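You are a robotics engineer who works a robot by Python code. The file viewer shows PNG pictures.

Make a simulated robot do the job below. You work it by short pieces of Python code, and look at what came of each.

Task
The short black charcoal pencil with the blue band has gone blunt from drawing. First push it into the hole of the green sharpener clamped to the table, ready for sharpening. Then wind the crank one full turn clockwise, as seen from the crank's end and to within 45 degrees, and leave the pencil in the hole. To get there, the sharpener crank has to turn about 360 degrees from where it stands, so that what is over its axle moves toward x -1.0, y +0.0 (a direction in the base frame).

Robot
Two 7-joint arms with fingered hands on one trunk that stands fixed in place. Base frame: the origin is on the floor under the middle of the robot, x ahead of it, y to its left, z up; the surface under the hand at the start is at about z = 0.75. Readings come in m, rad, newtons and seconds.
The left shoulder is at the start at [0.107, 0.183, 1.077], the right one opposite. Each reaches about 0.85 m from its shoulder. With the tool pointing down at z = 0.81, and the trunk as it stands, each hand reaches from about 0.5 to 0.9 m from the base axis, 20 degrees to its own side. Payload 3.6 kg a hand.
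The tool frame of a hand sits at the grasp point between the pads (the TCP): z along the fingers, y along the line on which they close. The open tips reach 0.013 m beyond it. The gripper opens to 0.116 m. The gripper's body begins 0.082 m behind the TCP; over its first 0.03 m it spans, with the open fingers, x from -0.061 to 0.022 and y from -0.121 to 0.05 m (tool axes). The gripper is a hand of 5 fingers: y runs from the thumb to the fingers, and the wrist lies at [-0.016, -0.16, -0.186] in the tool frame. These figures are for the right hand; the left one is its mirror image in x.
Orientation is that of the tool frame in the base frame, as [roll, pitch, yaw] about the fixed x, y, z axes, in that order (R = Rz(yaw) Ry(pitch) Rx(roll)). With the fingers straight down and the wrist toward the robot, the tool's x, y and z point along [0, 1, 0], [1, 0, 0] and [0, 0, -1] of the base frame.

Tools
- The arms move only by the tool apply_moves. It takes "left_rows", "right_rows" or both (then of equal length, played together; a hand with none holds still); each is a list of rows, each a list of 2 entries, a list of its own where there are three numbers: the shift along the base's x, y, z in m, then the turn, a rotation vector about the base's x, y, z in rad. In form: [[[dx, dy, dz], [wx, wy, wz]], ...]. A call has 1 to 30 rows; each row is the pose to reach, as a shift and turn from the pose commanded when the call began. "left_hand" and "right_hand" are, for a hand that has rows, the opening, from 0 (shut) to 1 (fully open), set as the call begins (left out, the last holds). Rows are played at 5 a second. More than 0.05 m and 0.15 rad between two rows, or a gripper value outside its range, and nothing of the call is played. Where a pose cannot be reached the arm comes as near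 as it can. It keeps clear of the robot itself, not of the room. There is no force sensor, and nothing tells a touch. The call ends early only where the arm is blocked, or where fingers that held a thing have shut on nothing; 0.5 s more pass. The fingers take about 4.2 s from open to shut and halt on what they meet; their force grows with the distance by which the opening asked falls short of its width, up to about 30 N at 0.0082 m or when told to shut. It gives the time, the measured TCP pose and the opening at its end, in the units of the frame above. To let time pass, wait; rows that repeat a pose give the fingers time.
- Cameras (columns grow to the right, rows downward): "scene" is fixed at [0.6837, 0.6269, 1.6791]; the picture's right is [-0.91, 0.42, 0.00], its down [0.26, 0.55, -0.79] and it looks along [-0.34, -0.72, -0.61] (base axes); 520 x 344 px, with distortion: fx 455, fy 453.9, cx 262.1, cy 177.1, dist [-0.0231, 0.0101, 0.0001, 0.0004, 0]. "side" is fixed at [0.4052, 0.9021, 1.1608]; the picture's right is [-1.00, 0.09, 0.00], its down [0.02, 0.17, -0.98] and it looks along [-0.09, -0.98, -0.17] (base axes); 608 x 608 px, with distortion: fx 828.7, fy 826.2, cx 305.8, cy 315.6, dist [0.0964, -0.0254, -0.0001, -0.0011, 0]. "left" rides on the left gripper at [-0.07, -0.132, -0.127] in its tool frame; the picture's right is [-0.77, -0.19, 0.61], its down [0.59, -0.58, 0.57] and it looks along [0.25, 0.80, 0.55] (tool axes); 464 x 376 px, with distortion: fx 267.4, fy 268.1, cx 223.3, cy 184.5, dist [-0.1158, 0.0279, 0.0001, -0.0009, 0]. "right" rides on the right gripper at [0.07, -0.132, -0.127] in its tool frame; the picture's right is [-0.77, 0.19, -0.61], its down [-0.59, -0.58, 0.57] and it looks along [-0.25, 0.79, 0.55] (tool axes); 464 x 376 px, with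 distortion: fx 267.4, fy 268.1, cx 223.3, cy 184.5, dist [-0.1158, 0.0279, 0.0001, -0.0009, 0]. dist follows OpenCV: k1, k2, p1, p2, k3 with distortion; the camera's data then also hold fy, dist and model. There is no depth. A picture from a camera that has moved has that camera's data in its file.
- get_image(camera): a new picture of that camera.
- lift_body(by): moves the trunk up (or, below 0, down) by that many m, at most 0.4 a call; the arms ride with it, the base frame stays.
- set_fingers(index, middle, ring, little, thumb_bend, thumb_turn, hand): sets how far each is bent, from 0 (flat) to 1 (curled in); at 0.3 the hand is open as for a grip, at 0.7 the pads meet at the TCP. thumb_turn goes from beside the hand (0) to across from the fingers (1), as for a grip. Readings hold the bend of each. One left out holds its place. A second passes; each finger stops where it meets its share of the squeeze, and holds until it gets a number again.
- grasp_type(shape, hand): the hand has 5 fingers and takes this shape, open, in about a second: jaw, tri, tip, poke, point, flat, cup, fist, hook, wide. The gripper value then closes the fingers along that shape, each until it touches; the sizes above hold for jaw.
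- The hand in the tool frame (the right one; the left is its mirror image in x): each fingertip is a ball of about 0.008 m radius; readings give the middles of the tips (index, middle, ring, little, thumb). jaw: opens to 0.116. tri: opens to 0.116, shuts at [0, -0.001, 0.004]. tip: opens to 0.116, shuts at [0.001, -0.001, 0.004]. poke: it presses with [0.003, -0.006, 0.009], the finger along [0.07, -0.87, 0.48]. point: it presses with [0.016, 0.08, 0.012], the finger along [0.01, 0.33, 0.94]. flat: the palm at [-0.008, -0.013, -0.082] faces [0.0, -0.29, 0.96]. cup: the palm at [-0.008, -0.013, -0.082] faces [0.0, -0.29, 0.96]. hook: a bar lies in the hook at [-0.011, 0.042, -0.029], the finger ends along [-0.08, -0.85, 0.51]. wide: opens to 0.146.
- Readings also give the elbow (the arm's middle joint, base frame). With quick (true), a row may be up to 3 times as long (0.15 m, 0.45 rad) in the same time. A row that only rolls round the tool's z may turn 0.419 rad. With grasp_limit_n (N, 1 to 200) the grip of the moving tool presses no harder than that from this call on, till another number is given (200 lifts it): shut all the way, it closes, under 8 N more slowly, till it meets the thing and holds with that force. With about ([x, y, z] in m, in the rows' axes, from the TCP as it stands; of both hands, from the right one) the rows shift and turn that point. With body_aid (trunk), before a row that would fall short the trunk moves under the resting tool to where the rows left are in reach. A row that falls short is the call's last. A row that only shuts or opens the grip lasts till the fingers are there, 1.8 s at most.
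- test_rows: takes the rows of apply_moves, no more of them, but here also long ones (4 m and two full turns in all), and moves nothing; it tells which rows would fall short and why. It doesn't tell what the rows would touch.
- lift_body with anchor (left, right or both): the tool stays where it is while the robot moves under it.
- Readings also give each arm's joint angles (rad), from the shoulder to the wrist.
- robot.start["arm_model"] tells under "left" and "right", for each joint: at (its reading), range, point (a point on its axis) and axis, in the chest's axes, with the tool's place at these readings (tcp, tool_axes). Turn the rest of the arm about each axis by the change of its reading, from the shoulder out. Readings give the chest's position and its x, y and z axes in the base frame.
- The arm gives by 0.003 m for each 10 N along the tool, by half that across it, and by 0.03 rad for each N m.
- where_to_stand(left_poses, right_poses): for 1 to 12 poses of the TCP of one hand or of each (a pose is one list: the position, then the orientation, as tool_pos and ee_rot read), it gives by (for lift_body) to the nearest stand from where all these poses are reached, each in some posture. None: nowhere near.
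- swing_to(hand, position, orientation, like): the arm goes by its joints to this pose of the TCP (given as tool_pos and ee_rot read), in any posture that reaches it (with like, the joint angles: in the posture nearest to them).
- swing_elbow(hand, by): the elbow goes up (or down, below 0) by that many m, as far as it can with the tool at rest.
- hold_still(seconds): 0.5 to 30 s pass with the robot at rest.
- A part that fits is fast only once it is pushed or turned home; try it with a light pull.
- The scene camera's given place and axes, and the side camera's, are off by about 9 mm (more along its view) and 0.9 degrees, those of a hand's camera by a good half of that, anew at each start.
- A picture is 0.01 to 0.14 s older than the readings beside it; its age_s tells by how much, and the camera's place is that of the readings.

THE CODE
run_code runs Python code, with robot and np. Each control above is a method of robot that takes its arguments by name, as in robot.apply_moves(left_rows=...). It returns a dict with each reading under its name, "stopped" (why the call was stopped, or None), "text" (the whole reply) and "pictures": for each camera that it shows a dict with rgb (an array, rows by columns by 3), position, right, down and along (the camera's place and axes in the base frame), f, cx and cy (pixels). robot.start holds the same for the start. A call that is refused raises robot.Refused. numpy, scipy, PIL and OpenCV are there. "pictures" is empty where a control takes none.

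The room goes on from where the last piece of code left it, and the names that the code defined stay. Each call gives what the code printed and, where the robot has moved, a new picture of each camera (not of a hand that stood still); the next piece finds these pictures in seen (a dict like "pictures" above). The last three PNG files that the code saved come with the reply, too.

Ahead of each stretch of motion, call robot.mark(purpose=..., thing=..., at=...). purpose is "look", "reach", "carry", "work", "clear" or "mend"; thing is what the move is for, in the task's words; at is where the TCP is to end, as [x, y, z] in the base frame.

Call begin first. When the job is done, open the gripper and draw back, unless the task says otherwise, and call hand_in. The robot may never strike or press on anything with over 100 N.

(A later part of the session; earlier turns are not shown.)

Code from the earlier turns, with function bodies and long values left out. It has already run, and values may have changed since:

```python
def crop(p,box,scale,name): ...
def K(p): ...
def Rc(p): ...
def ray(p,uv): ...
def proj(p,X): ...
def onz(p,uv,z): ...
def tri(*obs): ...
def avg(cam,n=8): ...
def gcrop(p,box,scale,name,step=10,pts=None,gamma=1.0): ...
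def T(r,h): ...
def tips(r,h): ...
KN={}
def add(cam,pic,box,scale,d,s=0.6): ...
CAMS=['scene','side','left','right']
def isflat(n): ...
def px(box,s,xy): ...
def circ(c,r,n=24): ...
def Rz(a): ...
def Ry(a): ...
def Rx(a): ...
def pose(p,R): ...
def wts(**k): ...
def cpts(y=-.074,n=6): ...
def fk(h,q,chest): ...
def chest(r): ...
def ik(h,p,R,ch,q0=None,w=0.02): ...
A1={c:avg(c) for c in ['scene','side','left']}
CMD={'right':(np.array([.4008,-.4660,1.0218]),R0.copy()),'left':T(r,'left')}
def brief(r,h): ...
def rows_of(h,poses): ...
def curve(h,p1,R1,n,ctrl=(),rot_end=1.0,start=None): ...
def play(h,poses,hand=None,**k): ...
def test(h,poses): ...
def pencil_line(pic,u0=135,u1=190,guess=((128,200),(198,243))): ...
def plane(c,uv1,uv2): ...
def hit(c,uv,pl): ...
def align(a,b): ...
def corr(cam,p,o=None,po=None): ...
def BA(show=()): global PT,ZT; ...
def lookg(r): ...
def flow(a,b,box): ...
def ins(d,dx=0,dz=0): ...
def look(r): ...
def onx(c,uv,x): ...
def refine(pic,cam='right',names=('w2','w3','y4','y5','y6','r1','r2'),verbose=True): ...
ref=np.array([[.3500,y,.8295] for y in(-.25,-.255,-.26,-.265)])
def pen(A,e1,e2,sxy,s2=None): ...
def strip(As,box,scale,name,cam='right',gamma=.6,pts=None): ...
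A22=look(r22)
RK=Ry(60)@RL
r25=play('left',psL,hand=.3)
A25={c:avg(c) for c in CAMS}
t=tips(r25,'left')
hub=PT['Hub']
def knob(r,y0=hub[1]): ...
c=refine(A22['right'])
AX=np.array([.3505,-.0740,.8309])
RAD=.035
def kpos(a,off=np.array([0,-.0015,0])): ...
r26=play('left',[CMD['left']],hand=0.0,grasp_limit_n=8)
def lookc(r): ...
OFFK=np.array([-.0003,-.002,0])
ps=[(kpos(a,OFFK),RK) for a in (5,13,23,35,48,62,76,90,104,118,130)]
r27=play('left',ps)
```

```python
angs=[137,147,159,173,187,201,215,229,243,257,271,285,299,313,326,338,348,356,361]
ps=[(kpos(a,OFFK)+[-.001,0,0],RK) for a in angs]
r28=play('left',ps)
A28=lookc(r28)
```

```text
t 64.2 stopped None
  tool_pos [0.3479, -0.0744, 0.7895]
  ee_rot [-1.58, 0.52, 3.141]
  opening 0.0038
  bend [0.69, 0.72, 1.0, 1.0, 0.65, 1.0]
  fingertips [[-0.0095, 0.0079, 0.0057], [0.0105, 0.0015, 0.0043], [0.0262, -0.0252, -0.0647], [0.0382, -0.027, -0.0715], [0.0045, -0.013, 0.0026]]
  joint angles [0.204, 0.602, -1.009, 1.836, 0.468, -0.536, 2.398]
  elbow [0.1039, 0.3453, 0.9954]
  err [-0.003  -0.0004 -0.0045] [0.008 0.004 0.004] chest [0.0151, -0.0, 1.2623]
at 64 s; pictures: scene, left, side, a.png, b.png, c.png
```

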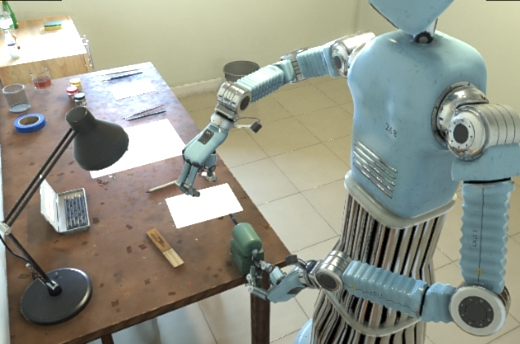

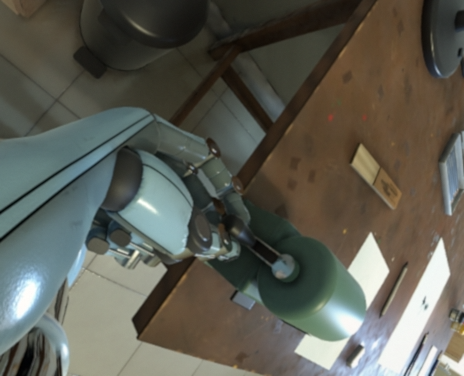

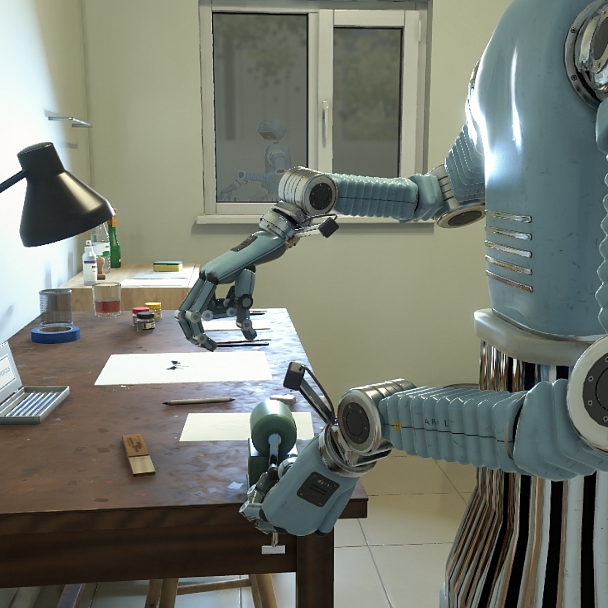

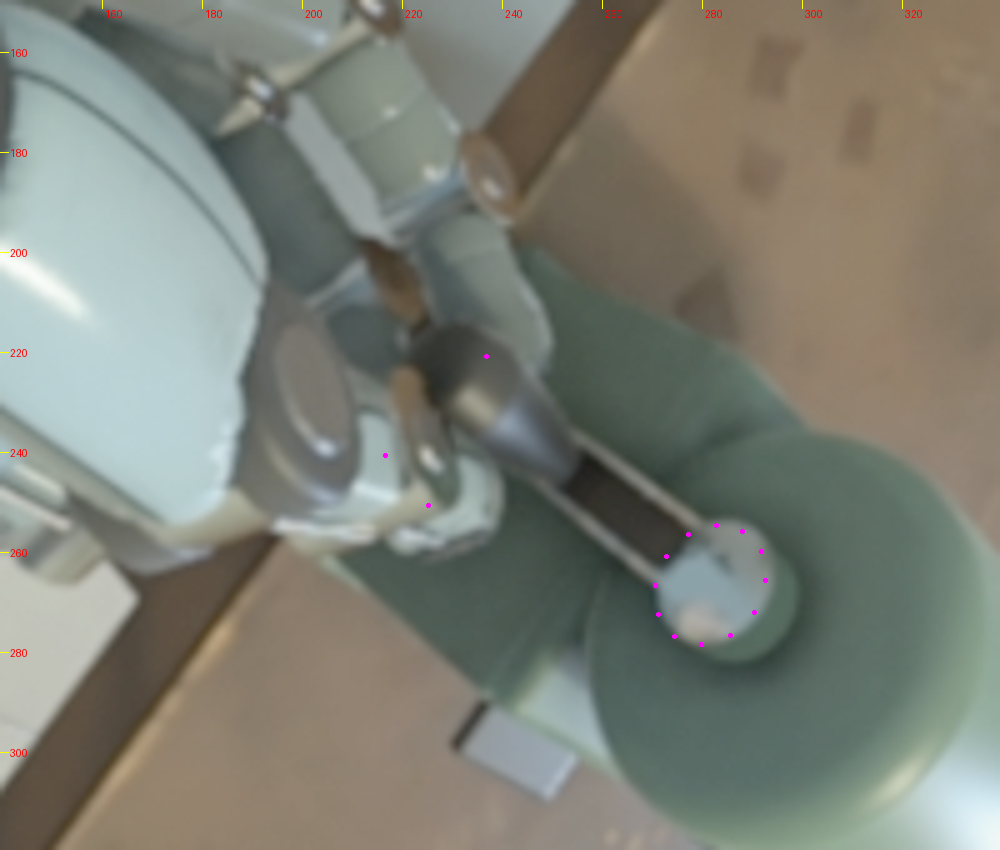

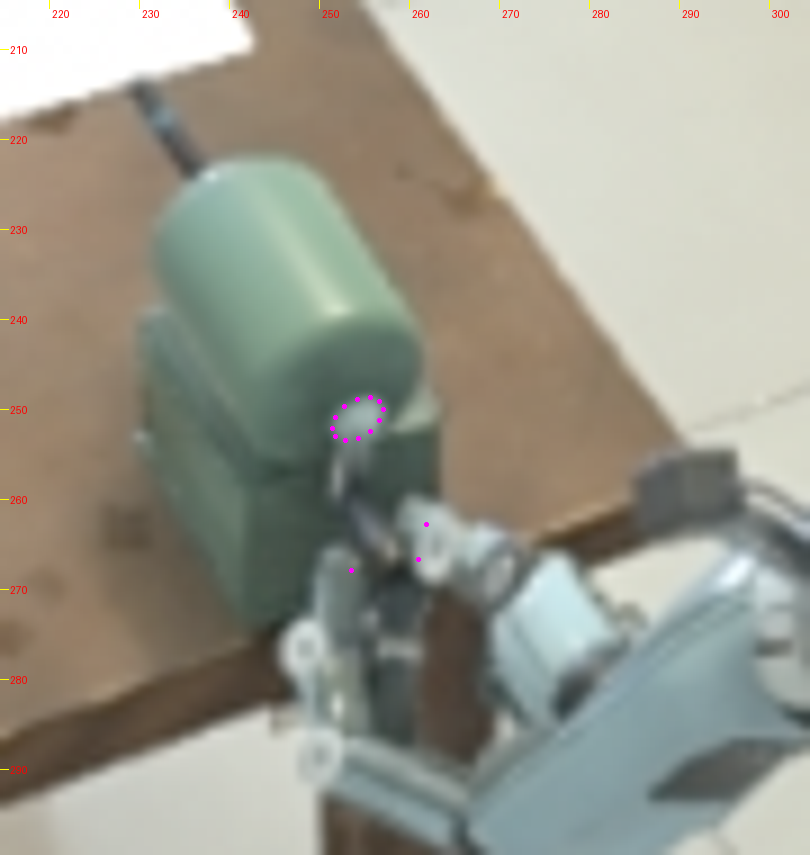

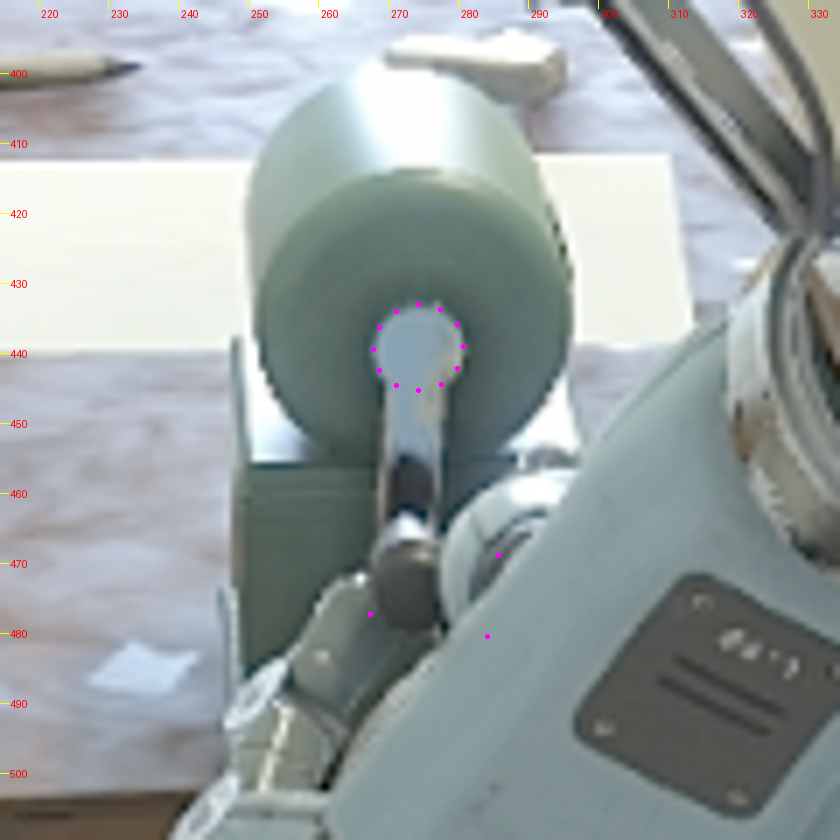

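```python
pl_,_=CMD['left']; pOut=pl_+[-.0,.10,.075]
robot.mark(purpose='clear',thing='sharpener crank knob',at=[float(v) for v in pOut])
ps=[CMD['left']]*5+curve('left',pOut,RK,7,ctrl=[pl_+[0,.075,-.005]])
test('left',ps)
r29=play('left',ps,hand=.5)
A29={c:avg(c) for c in CAMS}
def kn(a,y): a=np.radians(a); return np.array([hub[0]+RAD*np.sin(a),y,hub[2]-RAD*np.cos(a)])
mod=np.vstack([circ(hub,.008,12)]+[[kn(a,-.068)] for a in(-20,-10,0,10,20)])
strip([A1,A29],(215,200,290,290),8,'a.png',cam='scene',gamma=.7,pts=mod)
refine(A25['right']);refine(A29['right'])
strip([A25,A29],(0,170,120,300),5,'b.png',pts=ref)
c=corr('left',A29['left']); uv=proj(c,hub)[0].astype(int); gcrop(c,(uv[0]-60,uv[1]-60,uv[0]+60,uv[1]+50),8,'c.png',gamma=.55,pts=proj(c,mod))
```

```text
every row is in reach
left fingertips at the last pose, as now bent (base frame): [[0.363, 0.02, 0.867], [0.343, 0.023, 0.862], [0.315, 0.09, 0.878], [0.304, 0.097, 0.874], [0.341, 0.023, 0.878]]
t 68.3 stopped None
  tool_pos [0.3523, 0.0244, 0.8693]
  ee_rot [-1.574, 0.52, -3.139]
  opening 0.0573
  bend [0.5, 0.5, 0.95, 0.96, 0.5, 1.0]
  fingertips [[-0.0094, 0.0375, 0.0039], [0.0094, 0.0366, 0.0038], [0.0245, -0.0265, -0.051], [0.0347, -0.0291, -0.0608], [0.0002, -0.036, 0.0054]]
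  joint angles [0.237, 1.014, -0.958, 2.128, 0.703, -0.478, 2.426]
  elbow [0.1049, 0.441, 1.0849]
  err [ 0.0014 -0.0016  0.0003] [0.003 0.004 0.004] chest [0.0145, 0.0001, 1.2642]
7 spots [ 0.     -0.0002 -0.0005 -0.0014 -0.0001 -0.0002] rms 0.15
7 spots [ 0.     -0.0003 -0.0005 -0.0014 -0.0001 -0.0003] rms 0.11
at 68 s; pictures: scene, left, side, a.png, b.png, c.png
```

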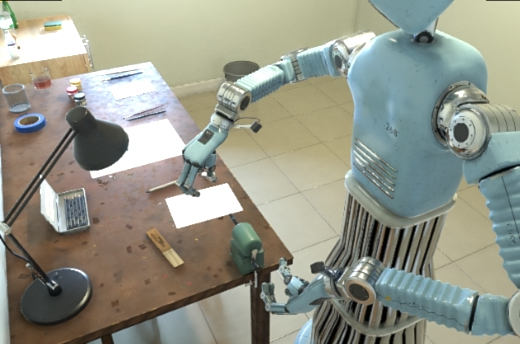

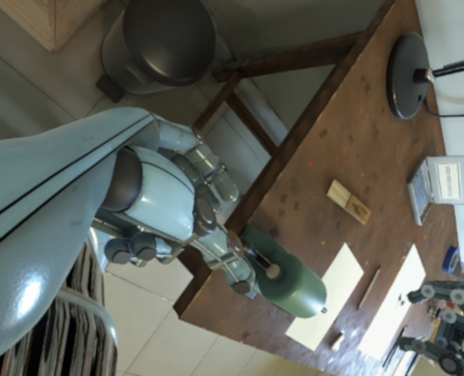

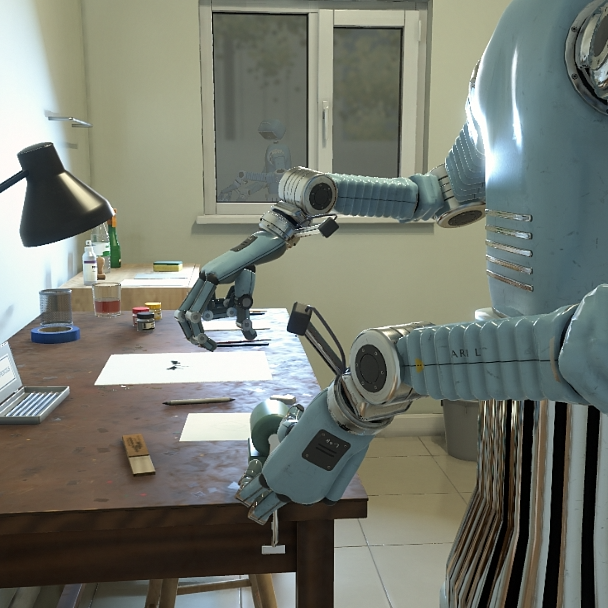

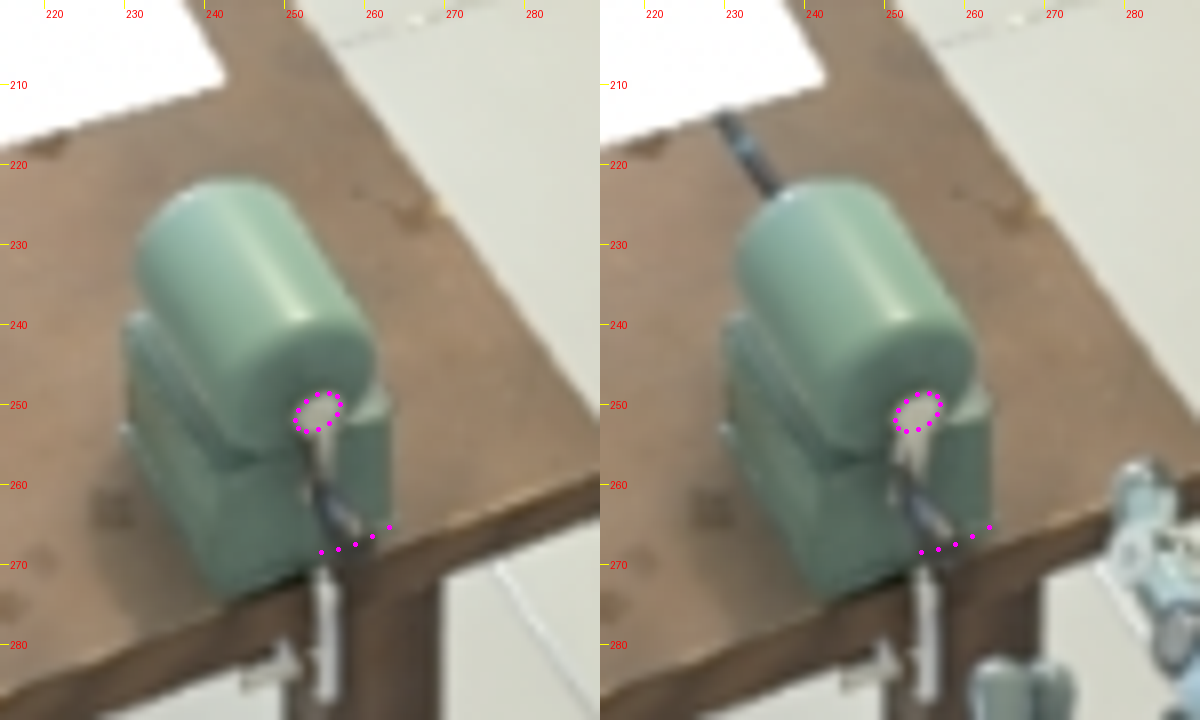

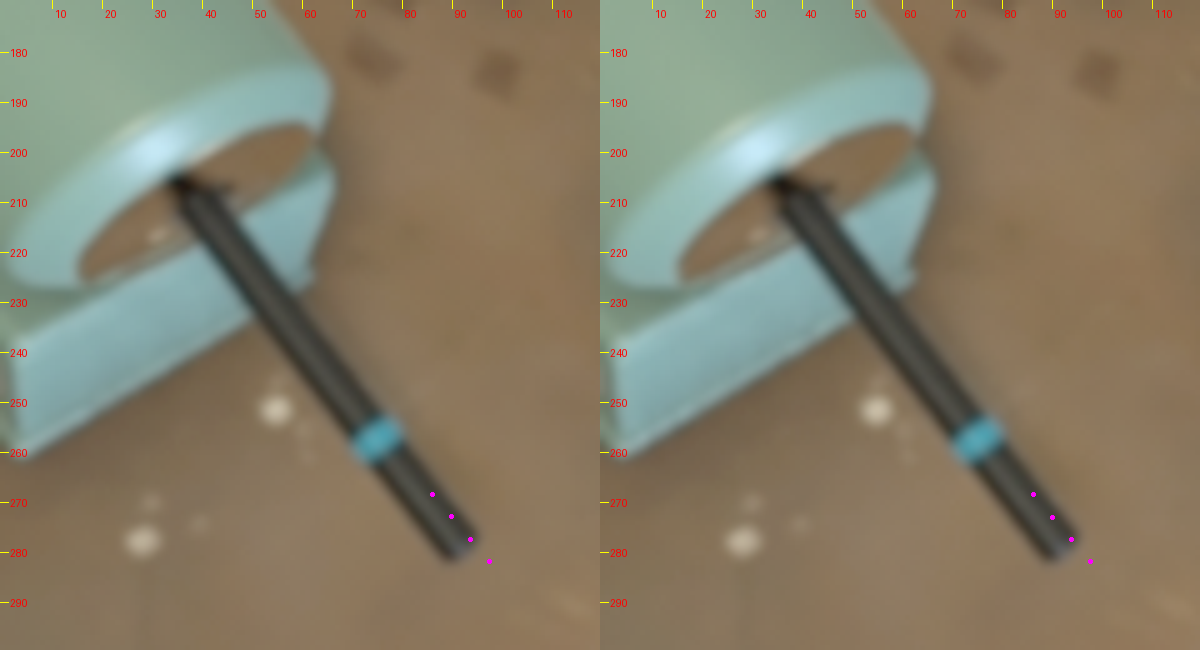

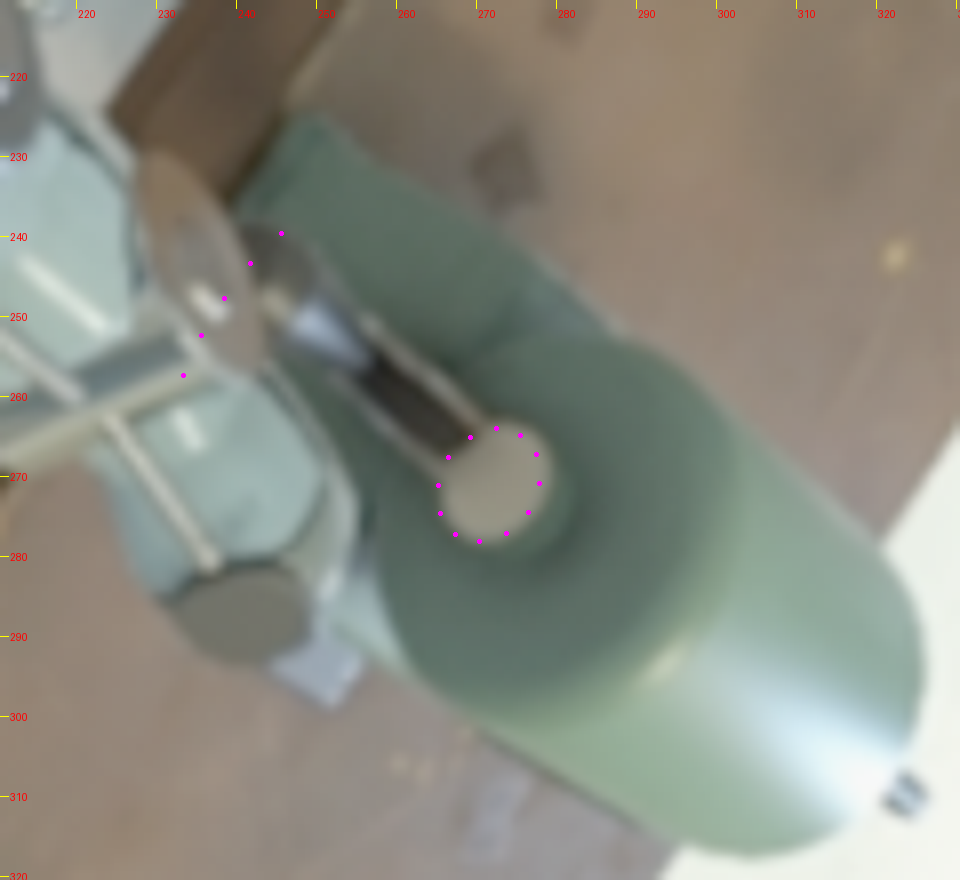

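Request:
hand_in()

```text
Handed in.
```

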